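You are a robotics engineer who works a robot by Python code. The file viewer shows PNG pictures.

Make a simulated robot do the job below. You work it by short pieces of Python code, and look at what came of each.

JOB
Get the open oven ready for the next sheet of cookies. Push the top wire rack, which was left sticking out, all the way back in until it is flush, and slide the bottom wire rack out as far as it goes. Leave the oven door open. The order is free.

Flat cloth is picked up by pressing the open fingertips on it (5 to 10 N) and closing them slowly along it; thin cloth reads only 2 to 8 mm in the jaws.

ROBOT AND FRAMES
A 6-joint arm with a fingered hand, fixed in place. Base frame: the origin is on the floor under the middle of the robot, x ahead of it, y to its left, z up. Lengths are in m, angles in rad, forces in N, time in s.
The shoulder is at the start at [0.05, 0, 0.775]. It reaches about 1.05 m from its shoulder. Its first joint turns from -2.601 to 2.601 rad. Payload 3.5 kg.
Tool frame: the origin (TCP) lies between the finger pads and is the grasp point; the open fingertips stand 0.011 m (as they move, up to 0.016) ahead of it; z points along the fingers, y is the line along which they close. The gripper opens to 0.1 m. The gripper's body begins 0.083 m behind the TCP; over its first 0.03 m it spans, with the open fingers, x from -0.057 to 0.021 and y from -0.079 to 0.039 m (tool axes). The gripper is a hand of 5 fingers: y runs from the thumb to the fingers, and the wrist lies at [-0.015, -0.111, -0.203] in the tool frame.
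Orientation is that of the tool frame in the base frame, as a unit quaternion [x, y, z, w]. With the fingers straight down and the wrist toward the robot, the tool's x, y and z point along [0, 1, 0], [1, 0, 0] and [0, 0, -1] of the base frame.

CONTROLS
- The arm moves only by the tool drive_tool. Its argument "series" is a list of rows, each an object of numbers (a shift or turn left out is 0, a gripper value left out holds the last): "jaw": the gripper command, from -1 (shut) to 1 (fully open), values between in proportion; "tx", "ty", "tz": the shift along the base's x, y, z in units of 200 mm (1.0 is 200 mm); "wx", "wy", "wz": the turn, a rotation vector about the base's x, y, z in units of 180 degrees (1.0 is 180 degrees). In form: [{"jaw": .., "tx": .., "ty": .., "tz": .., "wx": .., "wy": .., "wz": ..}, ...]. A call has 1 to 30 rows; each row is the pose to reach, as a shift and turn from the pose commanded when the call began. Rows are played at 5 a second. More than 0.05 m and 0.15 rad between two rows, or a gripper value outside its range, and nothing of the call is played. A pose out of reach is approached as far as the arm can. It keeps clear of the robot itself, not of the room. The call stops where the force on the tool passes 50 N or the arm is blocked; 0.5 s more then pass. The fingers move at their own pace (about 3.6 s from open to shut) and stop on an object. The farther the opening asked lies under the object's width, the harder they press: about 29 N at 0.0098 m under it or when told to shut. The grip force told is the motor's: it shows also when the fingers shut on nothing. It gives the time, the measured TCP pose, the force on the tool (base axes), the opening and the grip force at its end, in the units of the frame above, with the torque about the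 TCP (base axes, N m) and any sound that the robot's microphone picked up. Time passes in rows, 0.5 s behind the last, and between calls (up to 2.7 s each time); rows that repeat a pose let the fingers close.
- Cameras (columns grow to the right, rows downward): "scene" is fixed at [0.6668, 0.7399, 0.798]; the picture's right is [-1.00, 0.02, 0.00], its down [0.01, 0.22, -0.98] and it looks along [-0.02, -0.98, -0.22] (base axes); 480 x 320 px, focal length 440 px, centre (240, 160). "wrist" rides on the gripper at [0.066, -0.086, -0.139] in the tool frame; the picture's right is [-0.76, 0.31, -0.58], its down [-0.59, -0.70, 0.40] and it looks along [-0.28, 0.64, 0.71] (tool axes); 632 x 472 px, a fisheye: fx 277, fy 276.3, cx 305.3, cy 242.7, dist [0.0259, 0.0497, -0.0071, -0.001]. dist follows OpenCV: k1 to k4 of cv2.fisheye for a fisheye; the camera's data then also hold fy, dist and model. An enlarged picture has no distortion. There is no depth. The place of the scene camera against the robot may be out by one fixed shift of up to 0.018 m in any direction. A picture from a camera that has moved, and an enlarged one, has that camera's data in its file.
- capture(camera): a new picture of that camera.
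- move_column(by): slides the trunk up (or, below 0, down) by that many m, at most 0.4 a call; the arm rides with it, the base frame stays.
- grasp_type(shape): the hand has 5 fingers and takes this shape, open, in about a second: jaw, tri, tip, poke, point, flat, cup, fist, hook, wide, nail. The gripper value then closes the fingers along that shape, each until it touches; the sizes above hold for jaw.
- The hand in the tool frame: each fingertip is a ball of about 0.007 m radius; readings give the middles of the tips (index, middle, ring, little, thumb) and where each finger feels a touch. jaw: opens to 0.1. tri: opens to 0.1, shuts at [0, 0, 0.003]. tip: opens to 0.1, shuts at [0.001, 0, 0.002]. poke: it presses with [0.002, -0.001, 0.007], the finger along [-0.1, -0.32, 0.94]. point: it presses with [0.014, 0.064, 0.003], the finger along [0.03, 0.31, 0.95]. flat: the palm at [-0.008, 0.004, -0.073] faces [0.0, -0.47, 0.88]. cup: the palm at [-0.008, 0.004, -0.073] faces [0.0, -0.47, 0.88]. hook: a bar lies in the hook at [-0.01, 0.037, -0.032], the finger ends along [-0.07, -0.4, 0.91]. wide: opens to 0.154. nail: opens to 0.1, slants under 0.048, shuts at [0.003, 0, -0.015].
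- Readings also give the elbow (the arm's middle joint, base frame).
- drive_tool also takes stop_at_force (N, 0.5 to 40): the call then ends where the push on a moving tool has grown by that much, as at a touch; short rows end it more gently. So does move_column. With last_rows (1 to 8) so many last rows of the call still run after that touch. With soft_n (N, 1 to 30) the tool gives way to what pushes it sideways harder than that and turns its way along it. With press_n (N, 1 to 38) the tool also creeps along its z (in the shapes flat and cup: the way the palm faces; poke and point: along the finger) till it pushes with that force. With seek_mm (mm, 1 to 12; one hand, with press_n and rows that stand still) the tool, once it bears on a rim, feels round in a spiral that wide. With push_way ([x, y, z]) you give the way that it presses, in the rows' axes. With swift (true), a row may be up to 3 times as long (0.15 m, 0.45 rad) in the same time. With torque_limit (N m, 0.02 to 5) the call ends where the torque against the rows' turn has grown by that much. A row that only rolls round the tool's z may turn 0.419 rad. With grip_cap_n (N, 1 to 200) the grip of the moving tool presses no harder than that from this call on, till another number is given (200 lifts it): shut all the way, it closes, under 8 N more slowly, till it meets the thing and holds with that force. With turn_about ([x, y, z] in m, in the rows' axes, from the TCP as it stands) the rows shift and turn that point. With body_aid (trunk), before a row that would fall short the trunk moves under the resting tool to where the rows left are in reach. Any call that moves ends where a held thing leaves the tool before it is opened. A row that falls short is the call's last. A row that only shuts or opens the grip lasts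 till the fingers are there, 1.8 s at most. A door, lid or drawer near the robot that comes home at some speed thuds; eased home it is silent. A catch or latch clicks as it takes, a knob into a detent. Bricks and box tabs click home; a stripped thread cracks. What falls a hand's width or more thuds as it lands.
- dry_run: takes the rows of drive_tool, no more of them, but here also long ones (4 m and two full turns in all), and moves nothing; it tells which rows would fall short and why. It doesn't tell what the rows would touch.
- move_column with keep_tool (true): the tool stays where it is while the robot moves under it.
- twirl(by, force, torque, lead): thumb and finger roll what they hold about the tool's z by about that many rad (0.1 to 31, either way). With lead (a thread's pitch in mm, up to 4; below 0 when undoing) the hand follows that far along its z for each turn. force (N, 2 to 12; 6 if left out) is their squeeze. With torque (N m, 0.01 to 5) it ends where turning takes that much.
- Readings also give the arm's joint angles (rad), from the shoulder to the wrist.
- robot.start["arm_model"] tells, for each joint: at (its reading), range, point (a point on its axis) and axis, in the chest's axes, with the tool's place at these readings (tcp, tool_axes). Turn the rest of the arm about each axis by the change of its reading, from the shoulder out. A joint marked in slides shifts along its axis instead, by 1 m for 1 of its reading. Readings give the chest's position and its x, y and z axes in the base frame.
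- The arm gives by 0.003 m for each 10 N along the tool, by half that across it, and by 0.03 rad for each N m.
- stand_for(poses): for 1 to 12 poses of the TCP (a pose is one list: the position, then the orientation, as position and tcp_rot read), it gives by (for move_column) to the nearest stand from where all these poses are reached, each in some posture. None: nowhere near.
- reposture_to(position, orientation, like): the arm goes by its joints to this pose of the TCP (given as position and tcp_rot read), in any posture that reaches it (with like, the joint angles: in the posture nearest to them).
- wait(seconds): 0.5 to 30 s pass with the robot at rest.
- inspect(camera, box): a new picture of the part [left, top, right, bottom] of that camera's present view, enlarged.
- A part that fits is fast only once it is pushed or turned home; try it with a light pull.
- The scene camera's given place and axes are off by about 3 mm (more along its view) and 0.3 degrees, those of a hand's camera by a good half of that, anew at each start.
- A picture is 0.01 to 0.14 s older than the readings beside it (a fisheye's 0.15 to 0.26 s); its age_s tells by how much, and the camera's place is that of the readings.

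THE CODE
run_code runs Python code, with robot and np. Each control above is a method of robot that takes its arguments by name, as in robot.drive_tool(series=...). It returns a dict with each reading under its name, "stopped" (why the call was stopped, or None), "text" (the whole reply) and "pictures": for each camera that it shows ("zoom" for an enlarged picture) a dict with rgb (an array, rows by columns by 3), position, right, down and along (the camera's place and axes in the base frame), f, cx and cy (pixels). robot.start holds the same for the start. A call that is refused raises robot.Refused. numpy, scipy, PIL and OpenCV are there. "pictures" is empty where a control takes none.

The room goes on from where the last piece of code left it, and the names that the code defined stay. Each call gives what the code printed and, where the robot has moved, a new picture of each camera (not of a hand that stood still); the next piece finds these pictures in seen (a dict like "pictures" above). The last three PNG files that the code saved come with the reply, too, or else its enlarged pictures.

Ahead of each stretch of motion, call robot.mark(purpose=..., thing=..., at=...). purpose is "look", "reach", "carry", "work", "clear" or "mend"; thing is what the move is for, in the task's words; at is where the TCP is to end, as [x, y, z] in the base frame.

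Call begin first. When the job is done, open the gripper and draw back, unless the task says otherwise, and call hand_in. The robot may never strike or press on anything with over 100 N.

Request:
begin()

```text
The code runs in /workdir/runs/start0.
time_s: 0.0
position: [0.7011, 0.2465, 0.7669]
tcp_rot: [0.707, 0.707, -0.001, 0.001]
force: [0.3, -0.4, -0.5]
ft_torque: [0.01, -0.04, 0.01]
gripper_width: 0.0997
grasp_force: 0.1
shape: jaw
fingertips: [[0.0064, 0.0553, -0.0002], [-0.0112, 0.0571, 0.0033], [-0.0275, 0.0572, 0.0001], [-0.043, 0.0529, -0.0208], [0.0, -0.0581, 0.0025]]
joint angles: [-0.403, 1.892, 0.0, 0.14, -0.248, -1.295, 0.398]
elbow: [0.5054, 0.1921, 0.9408]
trunk travel left (down, up): [-0.27, 0.44]
chest position: [0.0016, 0.0014, 0.7745]
chest axes: [[1.0, -0.0004, -0.0007], [0.0004, 1.0, -0.0012], [0.0007, 0.0012, 1.0]]
at 0 s; pictures: scene, wrist
```

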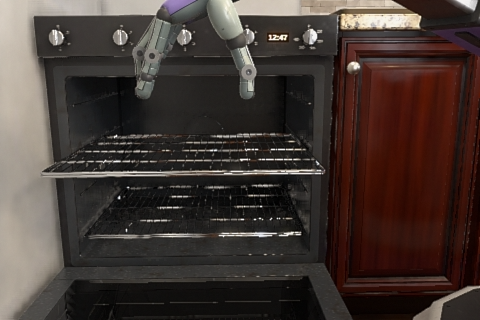

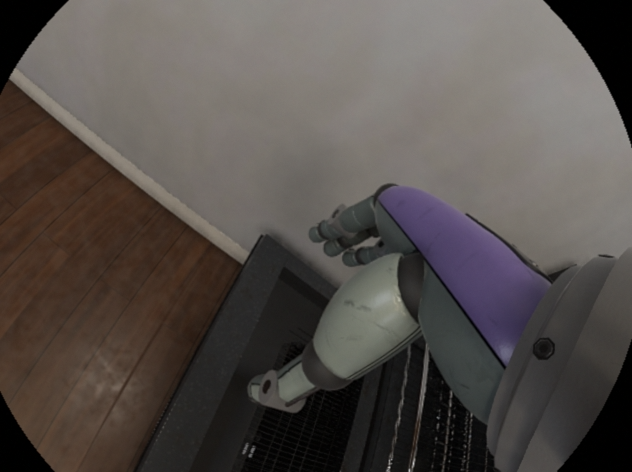

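```python
import json
s=robot.start
for k,v in s.items():
    if k=='pictures':
        for c,p in v.items():
            print(c,{kk:vv for kk,vv in p.items() if kk!='rgb'})
    else: print(k,v)
from PIL import Image
r=robot.inspect(camera='scene',box=[20,110,200,230])
Image.fromarray(r['pictures']['zoom']['rgb']).save('a.png')
print({kk:vv for kk,vv in r['pictures']['zoom'].items() if kk!='rgb'}, r['pictures']['zoom']['rgb'].shape)
r=robot.inspect(camera='scene',box=[180,110,360,230])
Image.fromarray(r['pictures']['zoom']['rgb']).save('b.png')
r=robot.inspect(camera='scene',box=[20,80,380,320])
Image.fromarray(r['pictures']['zoom']['rgb']).save('c.png')
```

```text
stopped None
text time_s: 0.0
position: [0.7011, 0.2465, 0.7669]
tcp_rot: [0.707, 0.707, -0.001, 0.001]
force: [0.3, -0.4, -0.5]
ft_torque: [0.01, -0.04, 0.01]
gripper_width: 0.0997
grasp_force: 0.1
shape: jaw
fingertips: [[0.0064, 0.0553, -0.0002], [-0.0112, 0.0571, 0.0033], [-0.0275, 0.0572, 0.0001], [-0.043, 0.0529, -0.0208], [0.0, -0.0581, 0.0025]]
joint angles: [-0.403, 1.892, 0.0, 0.14, -0.248, -1.295, 0.398]
elbow: [0.5054, 0.1921, 0.9408]
trunk travel left (down, up): [-0.27, 0.44]
chest position: [0.0016, 0.0014, 0.7745]
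chest axes: [[1.0, -0.0004, -0.0007], [0.0004, 1.0, -0.0012], [0.0007, 0.0012, 1.0]]
time_s 0.0
position [0.7011, 0.2465, 0.7669]
tcp_rot [0.707, 0.707, -0.001, 0.001]
force [0.3, -0.4, -0.5]
ft_torque [0.01, -0.04, 0.01]
gripper_width 0.0997
grasp_force 0.1
shape jaw
fingertips [[0.0064, 0.0553, -0.0002], [-0.0112, 0.0571, 0.0033], [-0.0275, 0.0572, 0.0001], [-0.043, 0.0529, -0.0208], [0.0, -0.0581, 0.0025]]
joint angles [-0.403, 1.892, 0.0, 0.14, -0.248, -1.295, 0.398]
elbow [0.5054, 0.1921, 0.9408]
trunk travel left (down, up) [-0.27, 0.44]
chest position [0.0016, 0.0014, 0.7745]
chest axes [[1.0, -0.0004, -0.0007], [0.0004, 1.0, -0.0012], [0.0007, 0.0012, 1.0]]
scene {'position': array([0.6668, 0.7399, 0.798 ]), 'right': array([-0.9997,  0.0233,  0.    ]), 'down': array([ 0.0051,  0.2189, -0.9757]), 'along': array([-0.0227, -0.9755, -0.219 ]), 'f': 439.6, 'cx': 240.0, 'cy': 160.0, 'age_s': 0.097}
wrist {'position': array([0.6158, 0.3103, 0.9062]), 'right': array([ 0.3072, -0.7567,  0.5771]), 'down': array([-0.7034, -0.589 , -0.3979]), 'along': array([ 0.6409, -0.2838, -0.7133]), 'f': 277.0, 'cx': 305.3, 'cy': 242.7, 'fy': 276.3, 'dist': array([ 0.0259,  0.0497, -0.0071, -0.001 ]), 'model': 'fisheye', 'age_s': 0.237}
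arm_model {'at': [-0.40335, 1.89264, 0.0, 0.13893, -0.24819, -1.29503, 0.39776], 'range': [[-2.56563, 2.56563], [0.66323, 2.40855], [0.0, 0.0], [0.0, 0.33161], [-2.86234, 2.86234], [-2.00713, 2.00713], [-3.00197, 3.00197]], 'point': [[0.0495, -0.0008, -0.1296], [0.0494, -0.0009, 0.0004], [0.3635, 0.1329, 0.1146], [0.5021, 0.1921, 0.1651], [0.5021, 0.1921, 0.1651], [0.5893, 0.2293, 0.1968], [0.6285, 0.2293, 0.145]], 'axis': [[0.0007, 0.0012, -1.0], [0.3925, -0.9198, -0.0008], [0.0, 0.0, 0.0], [0.8723, 0.3719, 0.3175], [0.8723, 0.3719, 0.3175], [0.3088, -0.9224, 0.2321], [0.6024, 0.0008, -0.7982]], 'slides': [False, False, False, True, False, False, False], 'tcp': [0.7007, 0.2445, -0.006], 'tool_axes': [[0.0004, 1.0, 0.0013], [1.0, -0.0004, 0.0007], [0.0007, 0.0013, -1.0]]}
{'position': array([0.6668, 0.7399, 0.798 ]), 'right': array([-0.9997,  0.0233,  0.    ]), 'down': array([ 0.0051,  0.2189, -0.9757]), 'along': array([-0.0227, -0.9755, -0.219 ]), 'f': 1172.3, 'cx': 586.7, 'cy': 133.3, 'age_s': 0.097} (320, 480, 3)
at 0 s; pictures: a.png, b.png, c.png
```

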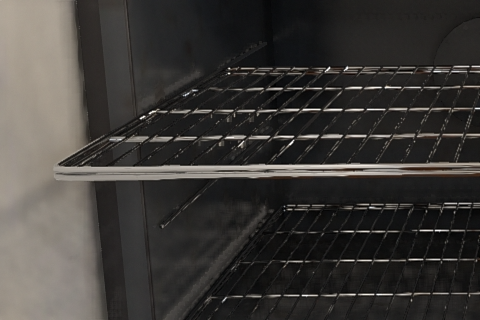

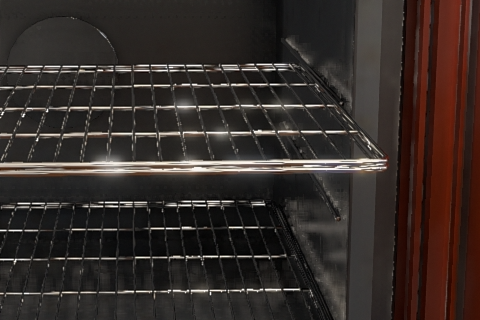

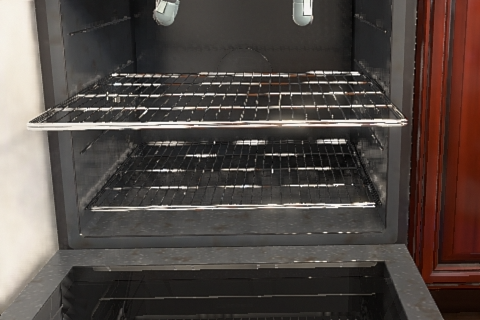

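```python
W0=robot.capture(camera='wrist')['pictures']['wrist']
S0=robot.capture(camera='scene')['pictures']['scene']
Image.fromarray(W0['rgb']).resize((1264,944),Image.LANCZOS).save('a.png')
Image.fromarray(S0['rgb']).resize((1440,960),Image.LANCZOS).save('b.png')
r=robot.inspect(camera='wrist',box=[330,320,530,470])
Z1=r['pictures']['zoom']
print({kk:vv for kk,vv in Z1.items() if kk!='rgb'},Z1['rgb'].shape)
Image.fromarray(Z1['rgb']).save('c.png')
```

```text
{'position': array([0.6158, 0.3103, 0.9062]), 'right': array([ 0.3072, -0.7567,  0.5771]), 'down': array([-0.7034, -0.589 , -0.3979]), 'along': array([ 0.6409, -0.2838, -0.7133]), 'f': 533.6, 'cx': -49.0, 'cy': -106.2, 'age_s': 0.237} (632, 632, 3)
at 0 s; pictures: a.png, b.png, c.png
```

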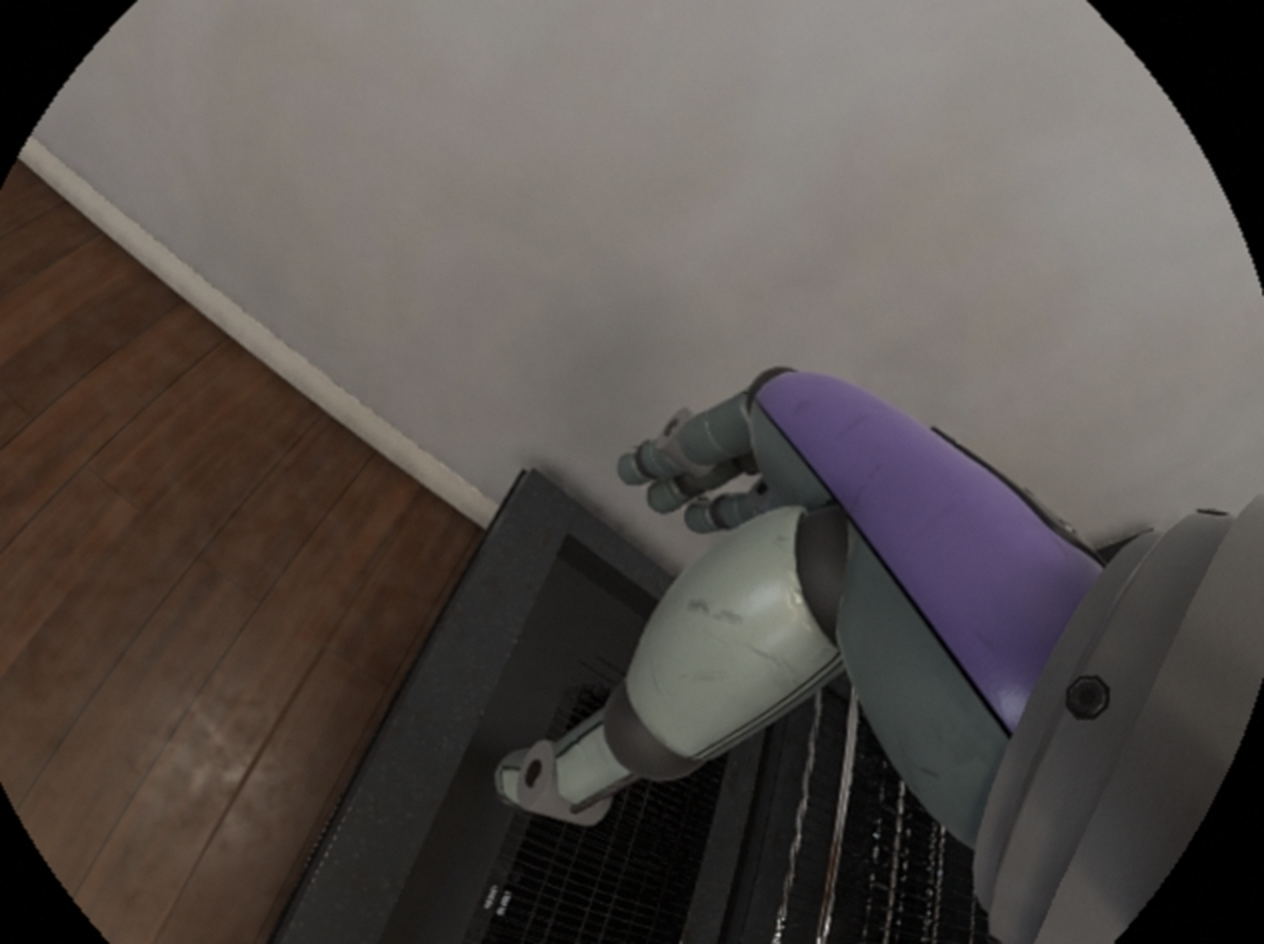

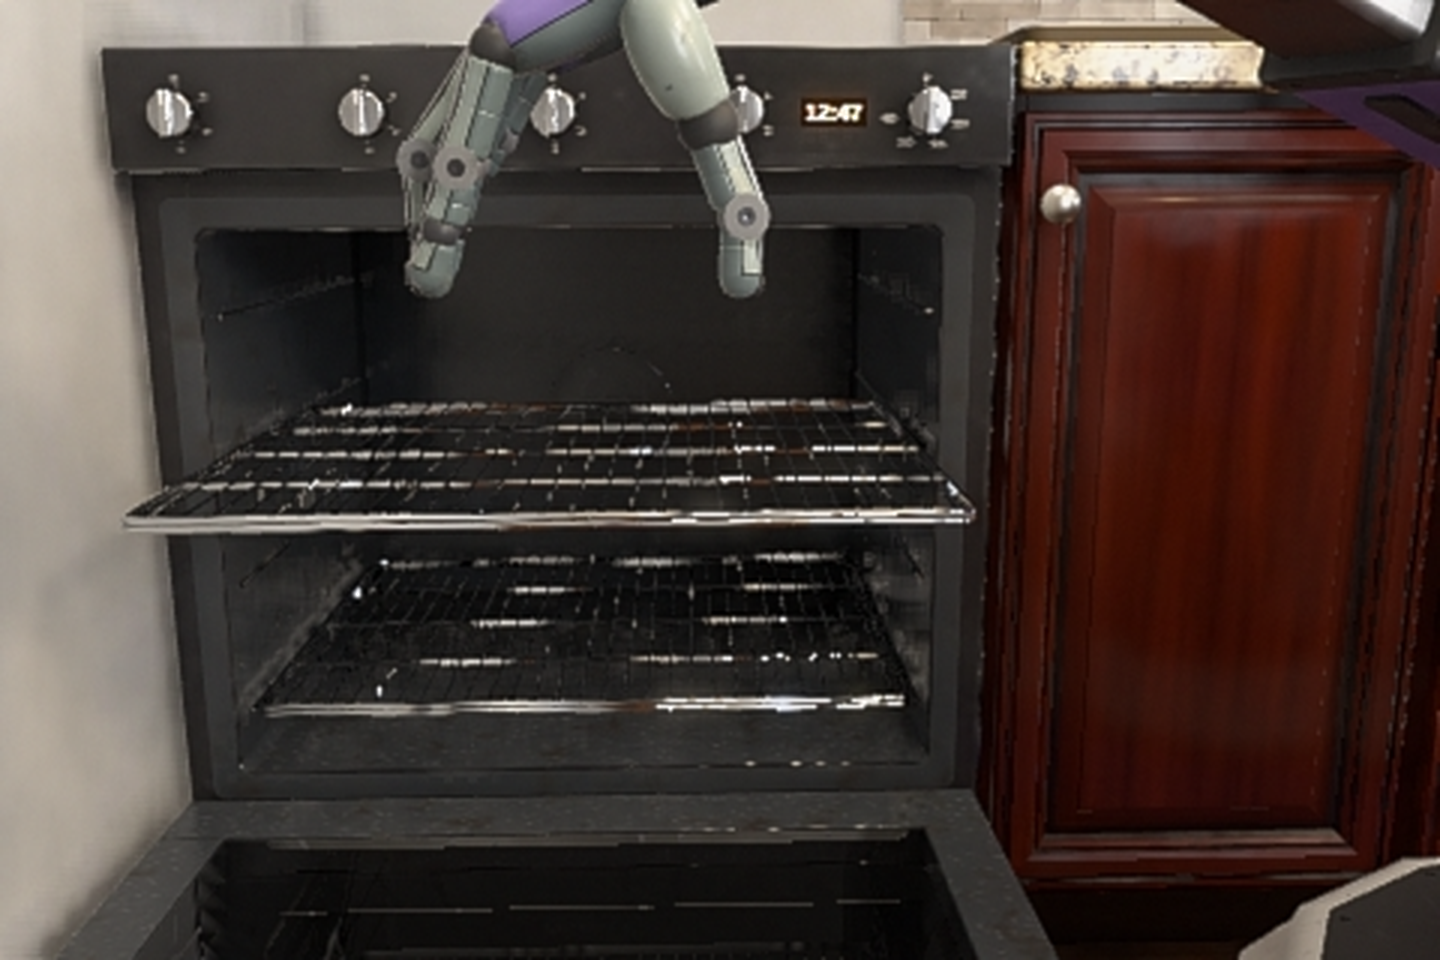

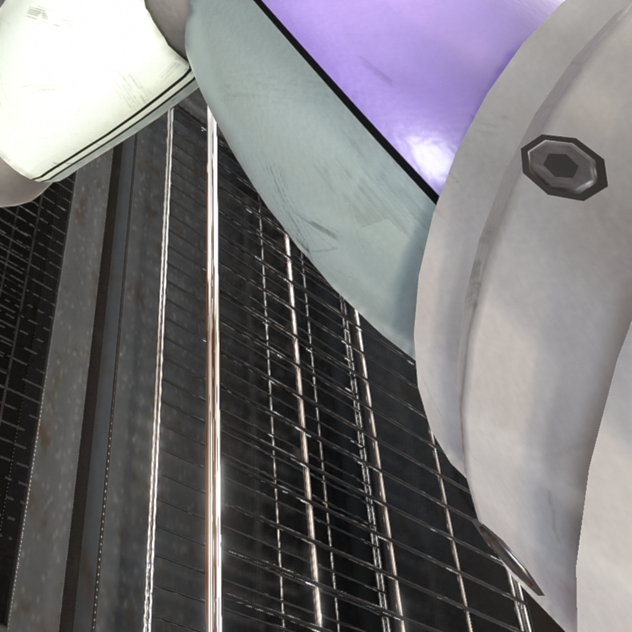

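```python
import cv2
from scipy.spatial.transform import Rotation as Rot
def ray(p,u,v):
    if p.get('model')=='fisheye':
        K=np.array([[p['f'],0,p['cx']],[0,p['fy'],p['cy']],[0,0,1]])
        a=np.array([(u-p['cx'])/p['f'],(v-p['cy'])/p['fy']]); td=np.linalg.norm(a); t=td
        k=p['dist']
        for i in range(50):
            f=t*(1+k[0]*t**2+k[1]*t**4+k[2]*t**6+k[3]*t**8)-td
            df=1+3*k[0]*t**2+5*k[1]*t**4+7*k[2]*t**6+9*k[3]*t**8
            t-=f/df
        d=np.sin(t)*(a[0]/td*p['right']+a[1]/td*p['down'])+np.cos(t)*p['along']
    else:
        d=(u-p['cx'])/p['f']*p['right']+(v-p['cy'])/p['f']*p['down']+p['along']
    return d/np.linalg.norm(d)
def proj(p,X,sh=0):
    d=np.array(X)-p['position']-sh
    x,y,z=d@p['right'],d@p['down'],d@p['along']
    if p.get('model')=='fisheye':
        r=np.hypot(x,y);t=np.arctan2(r,z);k=p['dist']
        td=t*(1+k[0]*t**2+k[1]*t**4+k[2]*t**6+k[3]*t**8)
        return np.array([p['cx']+p['f']*td*x/r,p['cy']+p['fy']*td*y/r]).T
    return np.array([p['cx']+p['f']*x/z,p['cy']+p['f']*y/z]).T
R0=Rot.from_quat(s['tcp_rot']).as_matrix()
tips=np.array(s['position'])+np.array(s['fingertips'])@R0.T
print(tips, proj(S0,tips))
r=robot.inspect(camera='scene',box=[120,30,270,130]);Zs=r['pictures']['zoom']
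im=np.ascontiguousarray(cv2.resize(Zs['rgb'],None,fx=2,fy=2,interpolation=cv2.INTER_CUBIC))
for q in proj(Zs,tips): cv2.circle(im,(int(q[0]*2),int(q[1]*2)),4,(255,0,0),-1)
print(proj(Zs,tips)*2,Zs['f']*2)
Image.fromarray(im).save('a.png')
def line(pA,a1,a2,pB,b1,b2,sh=0):
    nB=np.cross(ray(pB,*b1),ray(pB,*b2))
    out=[]
    for a in (a1,a2):
        d=ray(pA,*a);o=pA['position']+sh
        t=(pB['position']-o)@nB/(d@nB); out.append(o+t*d)
    return np.array(out)
print('top',line(S0,(125/3,524/3),(974/3,516/3),Z1,(212,125),(214,625)))
print('bot',line(S0,(262/3,711/3),(905/3,702/3),Z1,(170,112),(147,625)))
```

```text
[[0.7564     0.25290054 0.76708189]
 [0.7582     0.23529071 0.7636317 ]
 [0.7583     0.21899983 0.76687779]
 [0.754      0.20355901 0.78782156]
 [0.643      0.24649293 0.76440001]] [[147.53636945  90.38632951]
 [148.90878469  92.46575448]
 [151.19359671  88.69358943]
 [156.29541245  70.1155436 ]
 [251.04934553  92.29690913]]
[[176.24117795 386.47884312]
 [185.02451059 399.78697376]
 [199.64709959 375.64546067]
 [232.29825613 256.74765777]
 [838.71480597 398.70637888]] 2813.4
top [[ 1.09074943 -0.22840952  0.54911998]
 [ 0.45317454 -0.21851114  0.55405229]]
bot [[ 1.09315332 -0.49870403  0.28709223]
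 [ 0.45355287 -0.49078636  0.29376425]]
at 0 s; pictures: a.png
```

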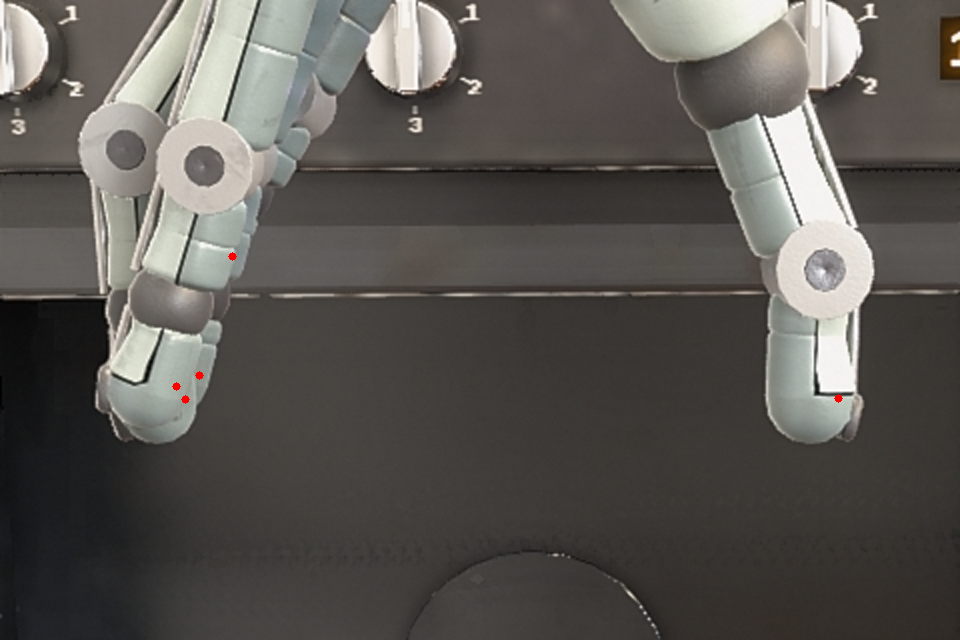

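```python
def zoom(cam,box,name,sc=2,g=0.7):
    p=robot.inspect(camera=cam,box=box)['pictures']['zoom']
    im=cv2.resize(p['rgb'],None,fx=sc,fy=sc,interpolation=cv2.INTER_CUBIC)
    im=(255*(im/255.)**g).astype(np.uint8)
    Image.fromarray(im).save(name); return p
Za=zoom('scene',[50,205,155,275],'a.png')
Zb=zoom('scene',[240,205,345,275],'b.png')
Zc=zoom('scene',[260,140,335,190],'c.png')
```

```text
at 0 s; pictures: a.png, b.png, c.png
```

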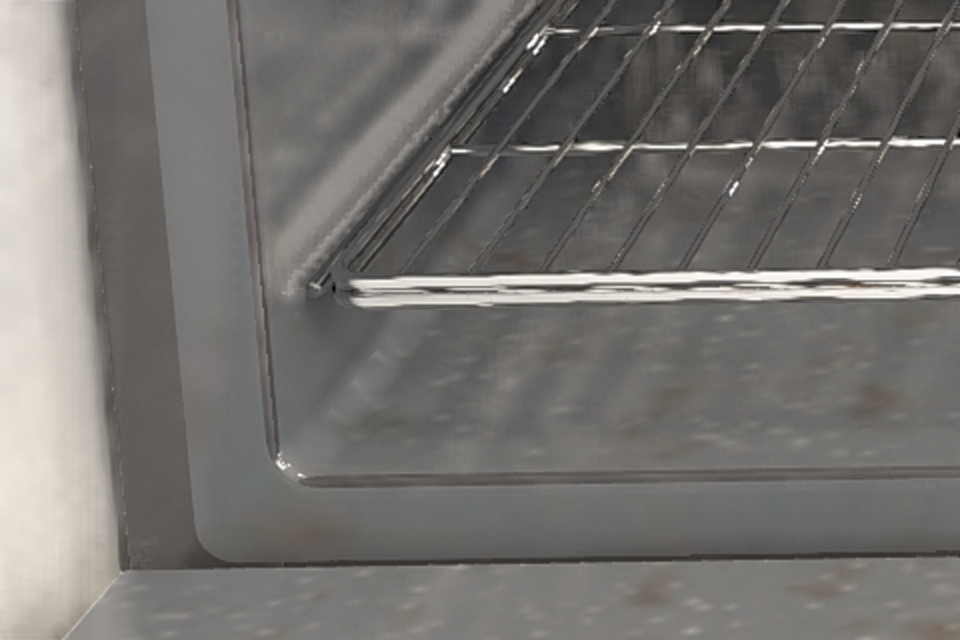

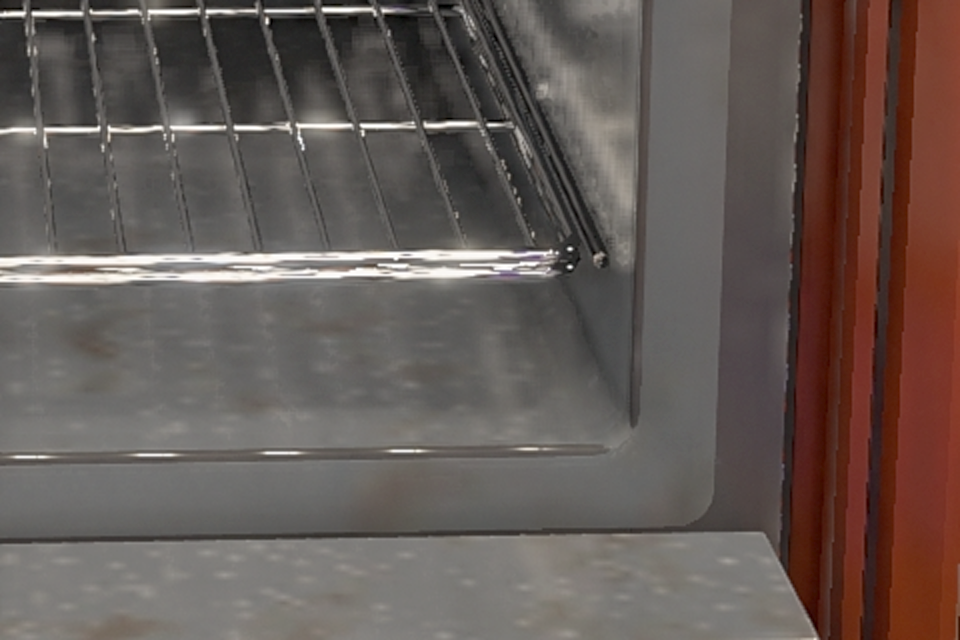

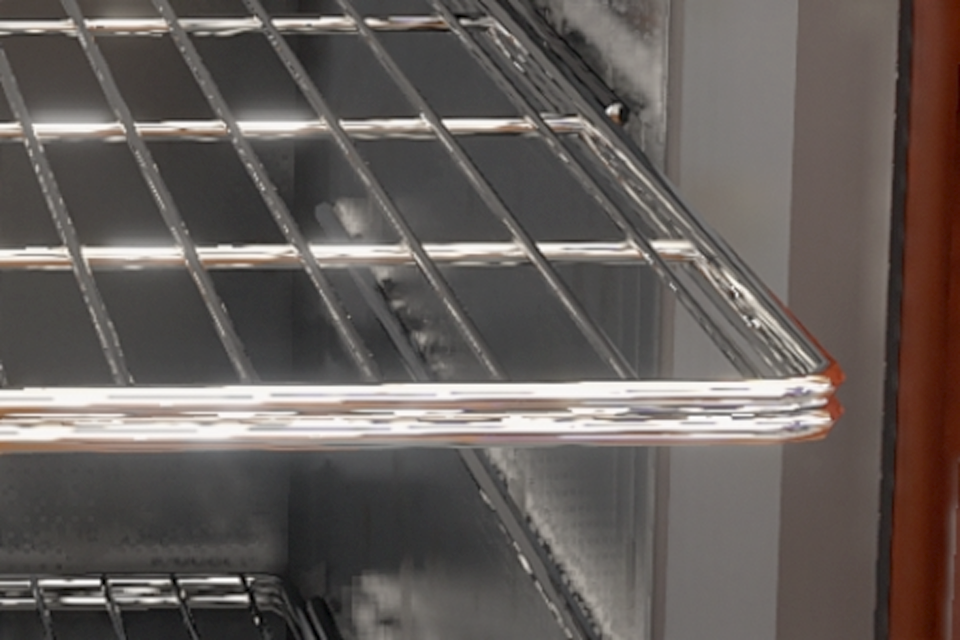

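```python
SH=np.array([-0.005,0.003,0.0])
def hit(p,uv,o,n,sh=SH):
    d=ray(p,*uv);a=p['position']+sh
    return a+d*((o-a)@n/(d@n))
def plane(p,a,b): 
    n=np.cross(ray(p,*a),ray(p,*b));return p['position'],n/np.linalg.norm(n)
for nm,pl,ua,ub in [('botbar',plane(Z1,(170,112),(147,625)),(332,290),(580,262)),('lip',plane(Z1,(137,140),(95,628)),(300,480),(610,448)),('doorhinge',plane(Z1,(112,150),(68,628)),(122,571),(765,532))]:
    print(nm,hit(Za,np.array(ua)/2,*pl),hit(Zb,np.array(ub)/2,*pl))
print('top',hit(Zc,(420,202),*plane(Z1,(212,125),(214,625))))
for z in (0.2,0.22,0.24):
    print('door corner',z,hit(W0,(263,235),np.array([0,0,z]),np.array([0,0,1.]),0),hit(W0,(137,471),np.array([0,0,z]),np.array([0,0,1.]),0))
print('wall',hit(W0,(242,264),np.zeros(3),np.array([0,0,1.]),0),hit(W0,(10,80),np.zeros(3),np.array([0,0,1.]),0))
for uv in [(200/3,230/3),(940/3,228/3),(1010/3,165/3),(1015/3,47/3)]:
    print(hit(S0,uv,np.array([0,-0.43,0]),np.array([0,1.,0])))
am=s['arm_model']
def fk(q,chest=np.array(s['chest position'])):
    Rm=np.eye(3);t=np.zeros(3);pts=[]
    for i in range(7):
        a=np.array(am['axis'][i]);p=np.array(am['point'][i]);d=q[i]-am['at'][i]
        if np.linalg.norm(a)>0:
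            a=a/np.linalg.norm(a)
            if am['slides'][i]: t=t+Rm@a*d
            else:
                Ri=Rot.from_rotvec(a*d).as_matrix(); t=t+Rm@(p-Ri@p); Rm=Rm@Ri
        pts.append(Rm@p+t+chest)
    return Rm@np.array(am['tcp'])+t+chest, Rm@np.array(am['tool_axes']).T, np.array(pts)
from scipy.optimize import least_squares
def ik(P,Rm,q0,chest=np.array(s['chest position'])):
    idx=[0,1,3,4,5,6]
    def f(x):
        q=np.zeros(7);q[idx]=x;p,r,_=fk(q,chest)
        return np.r_[p-P,0.3*Rot.from_matrix(r@Rm.T).as_rotvec()]
    o=least_squares(f,np.array(q0)[idx]);q=np.zeros(7);q[idx]=o.x;return q,o.cost
def RA(a):
    a=np.radians(a);z=np.array([0,-np.cos(a),-np.sin(a)]);x=np.array([-1.,0,0]);return np.c_[x,np.cross(z,x),z]
def RB(a):
    a=np.radians(a);z=np.array([0,-np.cos(a),-np.sin(a)]);x=np.array([1.,0,0]);return np.c_[x,np.cross(z,x),z]
np.set_printoptions(precision=4,suppress=True,linewidth=160)
for nm,Rm in [('A10',RA(10)),('B35',RB(35)),('B50',RB(50))]:
    q=np.array(s['joint angles']);P0=np.array(s['position']);P1=np.array([0.72,-0.18,0.55])
    rv=Rot.from_matrix(Rm@R0.T).as_rotvec();print(nm,np.linalg.norm(rv))
    for t in np.linspace(0,1,9):
        q,c=ik(P0+(P1-P0)*t,Rot.from_rotvec(rv*t).as_matrix()@R0,q);print(' ',q)
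    for P in ([0.72,-0.49,0.55],[0.72,-0.49,0.29],[0.72,-0.15,0.29]):
        q,c=ik(np.array(P),Rm,q);print(P,q,fk(q)[2][5])
```

```text
botbar [ 1.09245798 -0.4995626   0.28643635] [ 0.44264417 -0.49129708  0.29338423]
lip [ 1.10719724 -0.49724051  0.22068559] [ 0.43231258 -0.4819622   0.23184244]
doorhinge [ 1.1408883  -0.43040127  0.22166957] [ 0.38326472 -0.4666658   0.2087661 ]
top [ 0.44550947 -0.21786634  0.55446132]
door corner 0.2 [1.16348947 0.17560747 0.2       ] [0.42851048 0.17444973 0.2       ]
door corner 0.22 [1.14797859 0.17942204 0.22      ] [0.43381463 0.17829709 0.22      ]
door corner 0.24 [1.1324677  0.18323661 0.24      ] [0.43911878 0.18214445 0.24      ]
wall [1.1460605  0.15151883 0.        ] [1.14319996 1.41450739 0.        ]
[ 1.0852862  -0.43        0.75909297]
[ 0.44139218 -0.43        0.76031629]
[ 0.38224192 -0.43        0.81411335]
[ 0.38269293 -0.43        0.91206498]
A10 1.9952064643657326
  [-0.4062  1.8906  0.      0.1381 -0.2526 -1.2956  0.399 ]
  [-0.3234  1.8633  0.      0.1491 -0.1867 -1.3846  0.1102]
  [-0.2554  1.8259  0.      0.1633 -0.1739 -1.4703 -0.1562]
  [-0.2004  1.78    0.      0.1777 -0.2061 -1.5413 -0.4071]
  [-0.1553  1.7268  0.      0.1904 -0.2746 -1.59   -0.6471]
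  [-0.1165  1.667   0.      0.2    -0.3709 -1.6109 -0.8776]
  [-0.0801  1.6011  0.      0.206  -0.487  -1.6009 -1.0974]
  [-0.0425  1.5296  0.      0.2086 -0.6164 -1.559  -1.3031]
  [-0.0001  1.4534  0.      0.2086 -0.7551 -1.4858 -1.4909]
[0.72, -0.49, 0.55] [ 0.4255  1.4642  0.      0.2752 -0.7291 -1.2053 -1.8171] [ 0.735  -0.3094  0.6947]
[0.72, -0.49, 0.29] [ 0.4259  1.1452  0.      0.3443 -0.8475 -0.9787 -1.563 ] [ 0.735  -0.3094  0.4347]
[0.72, -0.15, 0.29] [-0.0435  1.1089  0.      0.2845 -0.7963 -1.2677 -1.2152] [0.7349 0.0306 0.4347]
B35 1.78447291600071
  [-0.4062  1.8906  0.      0.1381 -0.2526 -1.2956  0.399 ]
  [-0.3954  1.8381  0.      0.1084 -0.4671 -1.2439  0.5599]
  [-0.3796  1.7683  0.      0.0879 -0.6869 -1.2138  0.7467]
  [-0.3557  1.6843  0.      0.0781 -0.9032 -1.2137  0.9525]
  [-0.3213  1.592   0.      0.0802 -1.1033 -1.2486  1.1643]
  [-0.2753  1.4986  0.      0.0948 -1.2752 -1.3176  1.3677]
  [-0.2179  1.4114  0.      0.1215 -1.4121 -1.4138  1.5531]
  [-0.1505  1.3358  0.      0.1589 -1.5138 -1.5285  1.7178]
  [-0.0754  1.2745  0.      0.2055 -1.5835 -1.6534  1.8644]
[0.72, -0.49, 0.55] [ 0.3793  1.2942  0.      0.2516 -1.7161 -1.2173  1.8795] [ 0.7049 -0.26    0.5753]
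[0.72, -0.49, 0.29] [ 0.3798  0.9921  0.      0.3606 -1.8167 -1.276   2.1924] [ 0.7049 -0.26    0.3153]
[0.72, -0.15, 0.29] [-0.1204  0.9607  0.      0.3232 -1.5314 -1.6901  2.1803] [0.7049 0.08   0.3153]
B50 1.6871286776611776
  [-0.4062  1.8906  0.      0.1381 -0.2526 -1.2956  0.399 ]
  [-0.3852  1.8426  0.      0.1118 -0.4334 -1.2602  0.5596]
  [-0.36    1.7821  0.      0.0938 -0.6142 -1.2421  0.7363]
  [-0.3285  1.7114  0.      0.0851 -0.7883 -1.2456  0.9243]
  [-0.2892  1.6345  0.      0.0865 -0.9479 -1.2729  1.1157]
  [-0.2416  1.5564  0.      0.0981 -1.0858 -1.3237  1.3025]
  [-0.1857  1.4819  0.      0.1197 -1.1974 -1.3943  1.4784]
  [-0.1226  1.415   0.      0.1507 -1.2814 -1.4797  1.6405]
  [-0.0536  1.358   0.      0.1898 -1.339  -1.5747  1.7893]
[0.72, -0.49, 0.55] [ 0.3981  1.3744  0.      0.2432 -1.4099 -1.1439  1.6857] [ 0.7049 -0.2744  0.6339]
[0.72, -0.49, 0.29] [ 0.3986  1.0561  0.      0.3348 -1.5612 -1.116   2.0367] [ 0.7049 -0.2744  0.374 ]
[0.72, -0.15, 0.29] [-0.0987  1.0221  0.      0.2898 -1.3272 -1.5362  2.1256] [0.7049 0.0656 0.374 ]
at 0 s; pictures: none, as the robot has not moved
```

```python
def mk(P0,Ra,Ps,Rs,jaws):
    rows=[]
    for P,Rm,j in zip(Ps,Rs,jaws):
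        d=(np.array(P)-P0)/0.2;w=Rot.from_matrix(Rm@Ra.T).as_rotvec()/np.pi
        row=dict(tx=float(d[0]),ty=float(d[1]),tz=float(d[2]),wx=float(w[0]),wy=float(w[1]),wz=float(w[2]))
        if j is not None: row['jaw']=float(j)
        rows.append(row)
    return rows
def ss(n): 
    t=np.arange(1,n+1)/n;return 3*t**2-2*t**3
P0=np.array(s['position']);P1=np.array([0.73,-0.165,0.555]);R1=RA(10)
rv=Rot.from_matrix(R1@R0.T).as_rotvec();T=ss(22)
Ps=[(1-t)**2*P0+2*t*(1-t)*np.array([0.725,0.03,0.59])+t*t*P1 for t in T]
rows=mk(P0,R0,Ps,[Rot.from_rotvec(rv*t).as_matrix()@R0 for t in T],np.clip(np.linspace(0.9,-1.2,22),-1,1))
d=robot.dry_run(series=rows);print(d['text'])
```

```text
would fall short: row 17, 18, 19, 20, 21, 22 (row 17: the arm would meet the robot's body; short by 0.013 m and 0.07 rad; another posture of the arm reaches the last pose; with body_aid the robot looks for a place from which the rows are in reach)
fingertips at the last pose, as now bent (base frame): [[0.724, -0.156, 0.502], [0.741, -0.16, 0.499], [0.758, -0.156, 0.5], [0.773, -0.136, 0.508], [0.73, -0.179, 0.613]]
at 0 s; pictures: scene, wrist
```

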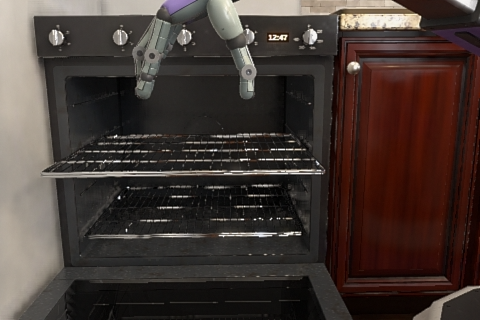

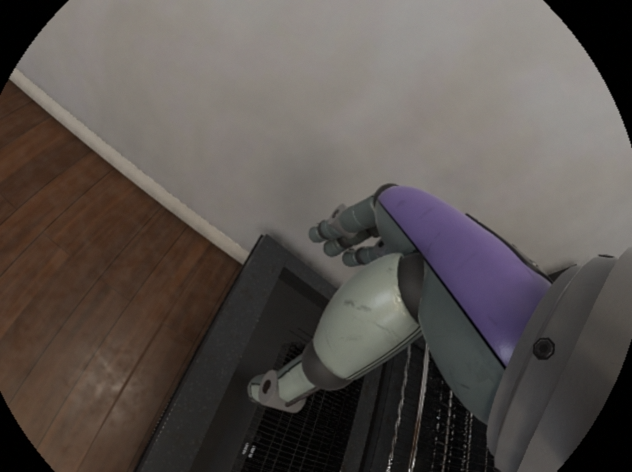

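```python
def Rz(a): return Rot.from_euler('z',a,degrees=True).as_matrix()
def test(nm,Rm,x=0.73,xb=0.69):
    Ps=[[x,-0.165,0.555],[x,-0.5,0.555],[xb,-0.38,0.42],[xb,-0.44,0.29],[xb,-0.51,0.29],[xb,-0.2,0.29],[xb,-0.12,0.29],[xb,-0.05,0.32]]
    d=robot.dry_run(series=mk(P0,R0,Ps,[Rm]*len(Ps),[None]*len(Ps)))
    print(nm,d['text'].split('\n')[0])
for a in (0,10,25):
    for yaw in (0,10,20,30):
        test(f'A{a} yaw{yaw}',Rz(yaw)@RA(a))
for a in (30,40,50):
    for yaw in (0,15):
        test(f'B{a} yaw{yaw}',Rz(yaw)@RB(a),xb=0.67)
```

```text
A0 yaw0 would fall short: row 1, 2, 3 (row 1: the arm would meet the robot's body; short by 0.106 m and 0.489 rad; another posture of the arm reaches the last pose; with body_aid the robot looks for a place from which the rows are in reach)
A0 yaw10 every row is in reach
A0 yaw20 every row is in reach
A0 yaw30 every row is in reach
A10 yaw0 would fall short: row 1, 2, 3 (row 1: the arm would meet the robot's body; short by 0.098 m and 0.419 rad; another posture of the arm reaches the last pose; with body_aid the robot looks for a place from which the rows are in reach)
A10 yaw10 every row is in reach
A10 yaw20 every row is in reach
A10 yaw30 every row is in reach
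A25 yaw0 would fall short: row 1, 2 (row 1: the arm would meet the robot's body; short by 0.079 m and 0.314 rad; another posture of the arm reaches the last pose; with body_aid the robot looks for a place from which the rows are in reach)
A25 yaw10 every row is in reach
A25 yaw20 every row is in reach
A25 yaw30 every row is in reach
B30 yaw0 would fall short: row 5 (row 5: joint 3 at its end (1 is at the shoulder); short by 0.012 m and 0.0 rad; another posture of the arm reaches the last pose; with body_aid the robot looks for a place from which the rows are in reach)
B30 yaw15 would fall short: row 5 (row 5: the arm would meet the robot's body; short by 0.005 m and 0.0 rad; another posture of the arm reaches the last pose; with body_aid the robot looks for a place from which the rows are in reach)
B40 yaw0 every row is in reach
B40 yaw15 every row is in reach
B50 yaw0 every row is in reach
B50 yaw15 every row is in reach
at 0 s; pictures: scene, wrist
```

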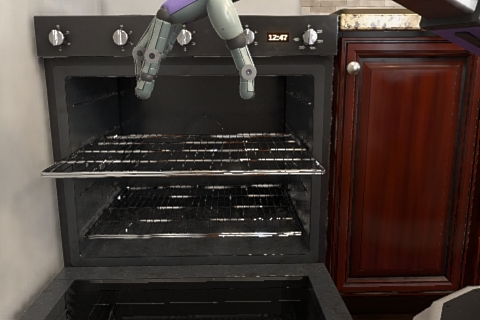

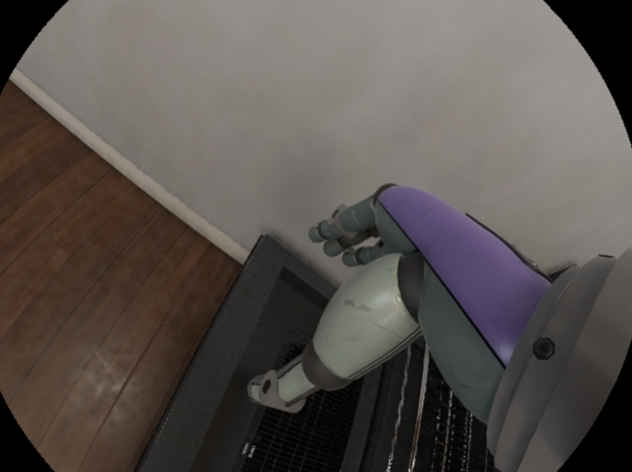

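```python
P1=np.array([0.755,-0.165,0.555]);R1=Rz(15)@RA(8)
rv=Rot.from_matrix(R1@R0.T).as_rotvec();T=ss(22)
Ps=[(1-t)**2*P0+2*t*(1-t)*np.array([0.745,0.03,0.59])+t*t*P1 for t in T]
rows=mk(P0,R0,Ps,[Rot.from_rotvec(rv*t).as_matrix()@R0 for t in T],np.clip(np.linspace(0.9,-1.2,22),-1,1))
d=robot.dry_run(series=rows);print(d['text'])
if d['text'].startswith('every row'):
    robot.mark(purpose='reach',thing='top wire rack',at=P1.tolist())
    r=robot.drive_tool(series=rows);print(r['text'])
```

```text
every row is in reach
fingertips at the last pose, as now bent (base frame): [[0.747, -0.16, 0.502], [0.765, -0.159, 0.499], [0.78, -0.151, 0.5], [0.79, -0.128, 0.507], [0.758, -0.177, 0.613]]
time_s: 4.9
position: [0.7552, -0.1642, 0.5544]
tcp_rot: [-0.098, 0.749, -0.65, 0.085]
force: [-0.9, -0.4, 0.8]
ft_torque: [0.0, 0.01, -0.04]
gripper_width: 0.0001
grasp_force: 0.2
shape: jaw
fingertips: [[0.0068, 0.0091, 0.003], [-0.0108, 0.0041, 0.0037], [-0.0264, 0.0028, 0.0009], [-0.0434, 0.0059, -0.0127], [-0.0005, -0.005, 0.003]]
joint angles: [-0.026, 1.452, 0.0, 0.197, -0.787, -1.319, -1.653]
elbow: [0.6224, 0.0147, 0.7069]
joints allow a turn about the tool's z of: [4.189, -1.571]
trunk travel left (down, up): [-0.27, 0.44]
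chest position: [0.0018, 0.001, 0.7745]
chest axes: [[1.0, 0.0, -0.001], [0.0, 1.0, -0.0006], [0.001, 0.0006, 1.0]]
at 5 s; pictures: scene, wrist
```

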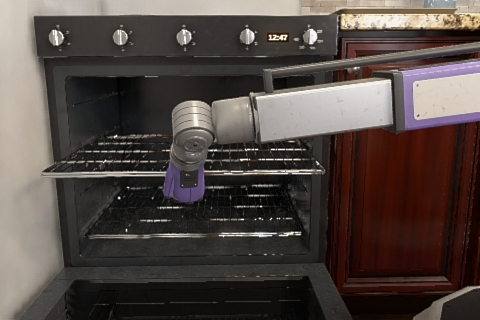

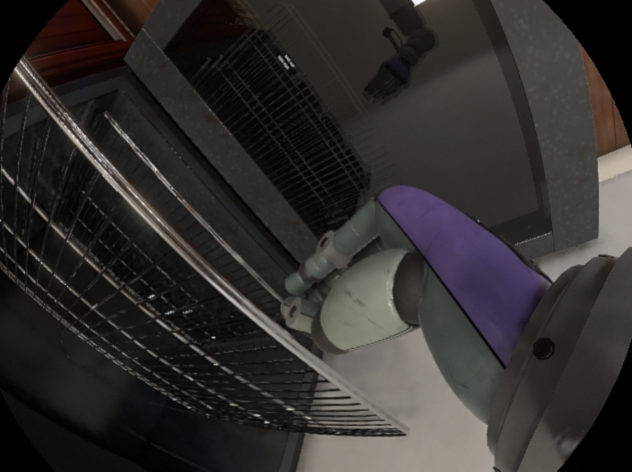

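```python
W1=seen['wrist']
Z2=zoom('wrist',[220,270,430,460],'a.png',1.5,0.8)
Z3=zoom('wrist',[80,90,290,300],'b.png',1.5,0.8)
top=np.array([[1.09,-0.228,0.549],[0.4455,-0.218,0.5545]]);bot=np.array([[1.0925,-0.4995,0.2864],[0.4426,-0.4913,0.2934]])
im=cv2.resize(W1['rgb'],None,fx=2,fy=2,interpolation=cv2.INTER_CUBIC)
for L in (top,bot):
    for q in proj(W1,np.linspace(L[0],L[1],14)): cv2.circle(im,(int(q[0]*2),int(q[1]*2)),3,(255,0,0),-1)
Image.fromarray(im).save('c.png')
print(Z2['rgb'].shape,Z3['rgb'].shape,W1['position'])
```

```text
(632, 632, 3) (632, 632, 3) [ 0.6592 -0.0609  0.6608]
at 5 s; pictures: a.png, b.png, c.png
```

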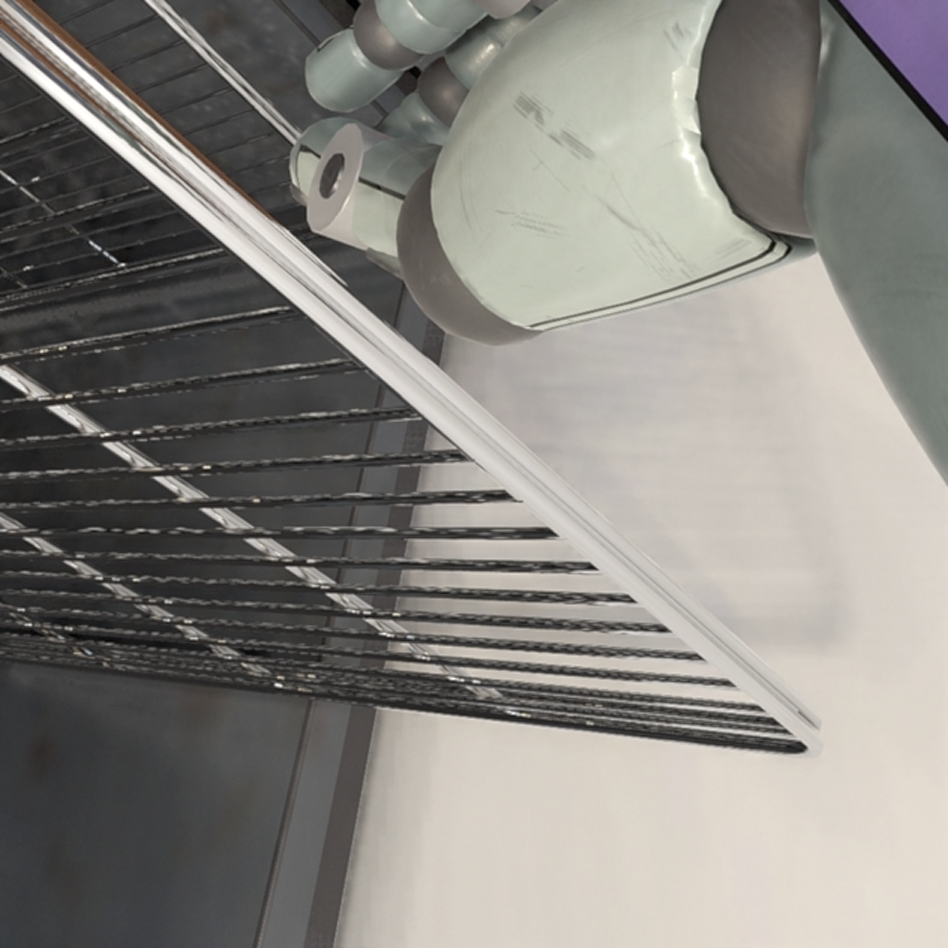

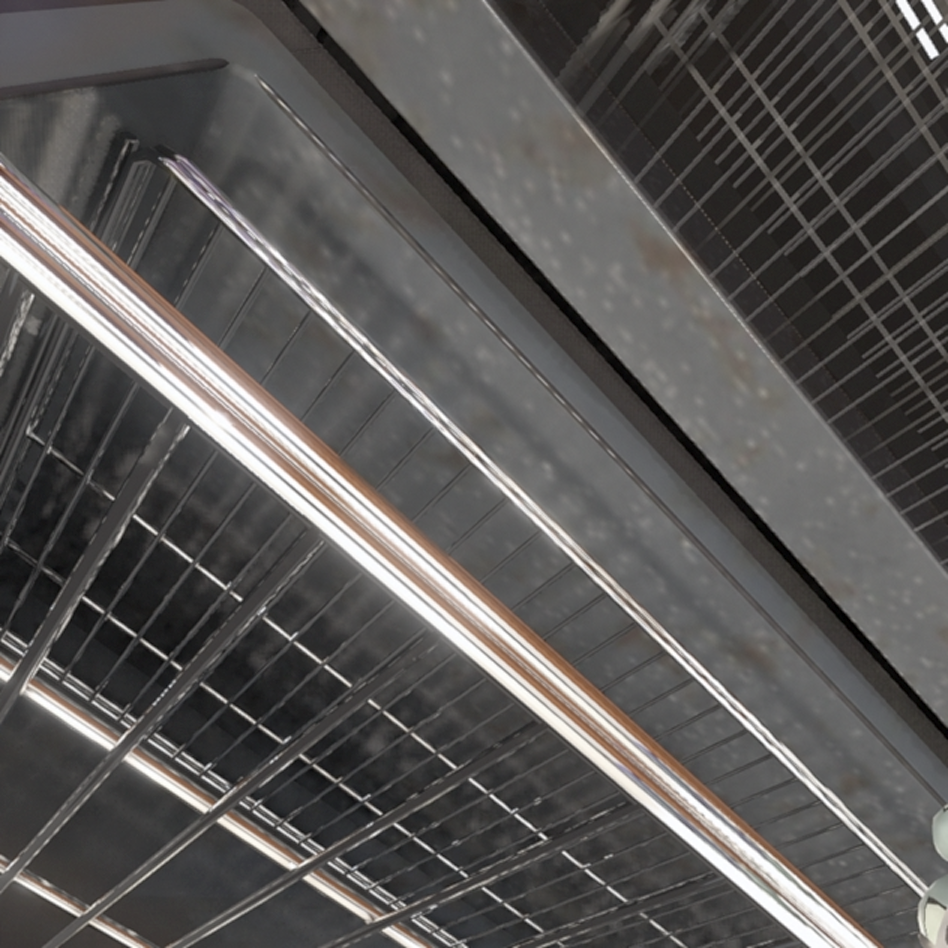

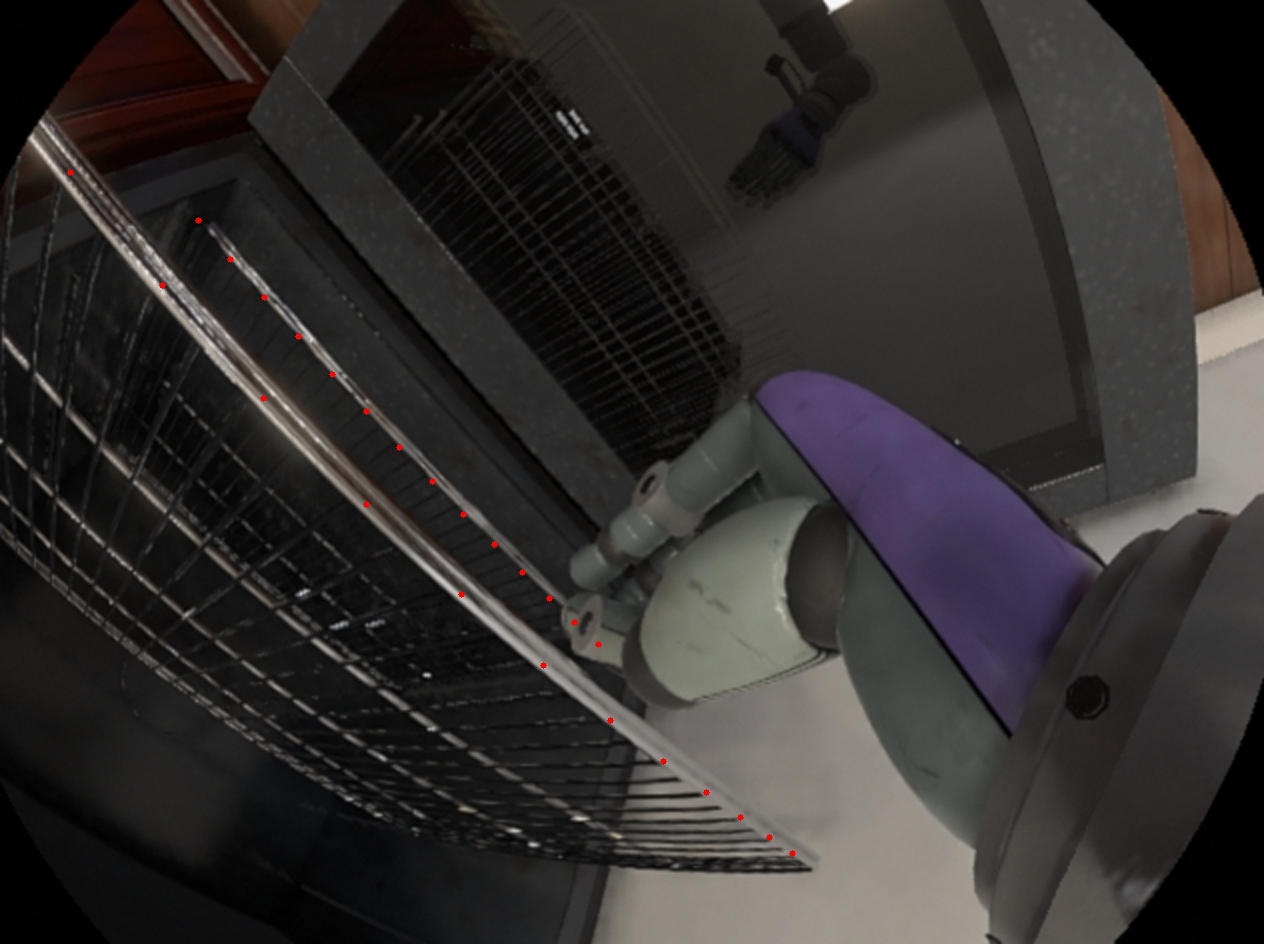

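```python
Zd=zoom('scene',[30,150,105,200],'a.png')
def camfix(p,e):
    B=np.c_[p['right'],p['down'],p['along']];B2=B@Rot.from_rotvec(e[3:]).as_matrix()
    q=dict(p);q['position']=p['position']+B@e[:3];q['right'],q['down'],q['along']=B2.T;return q
# point obs: (pic,cam,uv,fn,sigma rad) ; line obs
PT=[(Zs,'s',np.array([809,401])/2,lambda g:tips[4],0.002),(Zs,'s',np.array([152,387])/2,lambda g:tips[0],0.002),
    (Zc,'s',np.array([843,406])/2,lambda g:g['t0'],0.001),(S0,'s',np.array([123,523])/3,lambda g:g['t1'],0.002),
    (Za,'s',np.array([330,290])/2,lambda g:g['b1'],0.001),(Zb,'s',np.array([581,261])/2,lambda g:g['b0'],0.001),
    (Z2,'w',np.array([822,737])/1.5,lambda g:g['t1'],0.003),(Z3,'w',np.array([157,147])/1.5,lambda g:g['b0'],0.004)]
LN=[(Z1,(212,125),'t'),(Z1,(214,625),'t'),(Z1,(170,112),'b'),(Z1,(147,625),'b'),
    (Z3,np.array([0,205])/1.5,'t'),(Z3,np.array([835,946])/1.5,'t'),(Z2,np.array([500,452])/1.5,'t'),
    (Z3,np.array([205,195])/1.5,'b'),(Z3,np.array([910,880])/1.5,'b')]
def geo(x):
    yt,zt,yb,zb,x0,x1,k=x[:7]
    return dict(t0=np.array([x0,yt-k*.32,zt]),t1=np.array([x1,yt+k*.32,zt]),b0=np.array([x0,yb-k*.32,zb]),b1=np.array([x1,yb+k*.32,zb]))
def res(x):
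    g=geo(x);e={'s':x[7:13],'w':x[13:19]};o=[]
    for p,c,uv,fn,sg in PT:
        q=camfix(p,e[c]);d=fn(g)-q['position'];o+=list((d/np.linalg.norm(d)-ray(q,*uv))/sg)
    for p,uv,k in LN:
        q=camfix(p,e['w']);n=np.cross(g[k+'0']-q['position'],g[k+'1']-q['position']);o.append(n@ray(q,*uv)/np.linalg.norm(n)/0.003)
    return np.r_[o,e['s'][:3]/0.01,e['s'][3:]/0.005,e['w'][:3]/0.002,e['w'][3:]/0.003,x[6]/0.02]
o=least_squares(res,np.r_[-0.22,0.55,-0.49,0.29,0.445,1.09,0,np.zeros(12)])
print(o.x,o.cost,np.sqrt(np.diag(np.linalg.inv(o.jac.T@o.jac)))[:7]);print(o.fun)
```

```text
[-0.2087  0.5579 -0.469   0.3049  0.4488  1.0822  0.009   0.0055  0.0014 -0.0013  0.0031 -0.002   0.0013 -0.0008 -0.0016 -0.0002  0.0016 -0.003   0.0004] 5.093871114238235 [0.0025 0.0022 0.0056 0.0047 0.0028 0.0041 0.0049]
[-0.5715  0.0122  0.1314  0.1107  0.0419 -0.3363  0.291  -0.0961  0.1243  1.0799  0.4333  0.1775 -0.5745 -0.2922  0.2252  0.0437  0.088  -0.2362 -0.1182
 -0.3708  0.0338 -0.7512  0.1821  0.2286  0.4826 -0.5314  0.426  -0.176  -0.5222  1.3711 -0.8314  0.1615 -0.1075  0.5466  0.1441 -0.127   0.6162 -0.3957
  0.2658 -0.4114 -0.8135 -0.1031  0.5454 -0.9878  0.1352  0.4502]
at 5 s; pictures: a.png
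```

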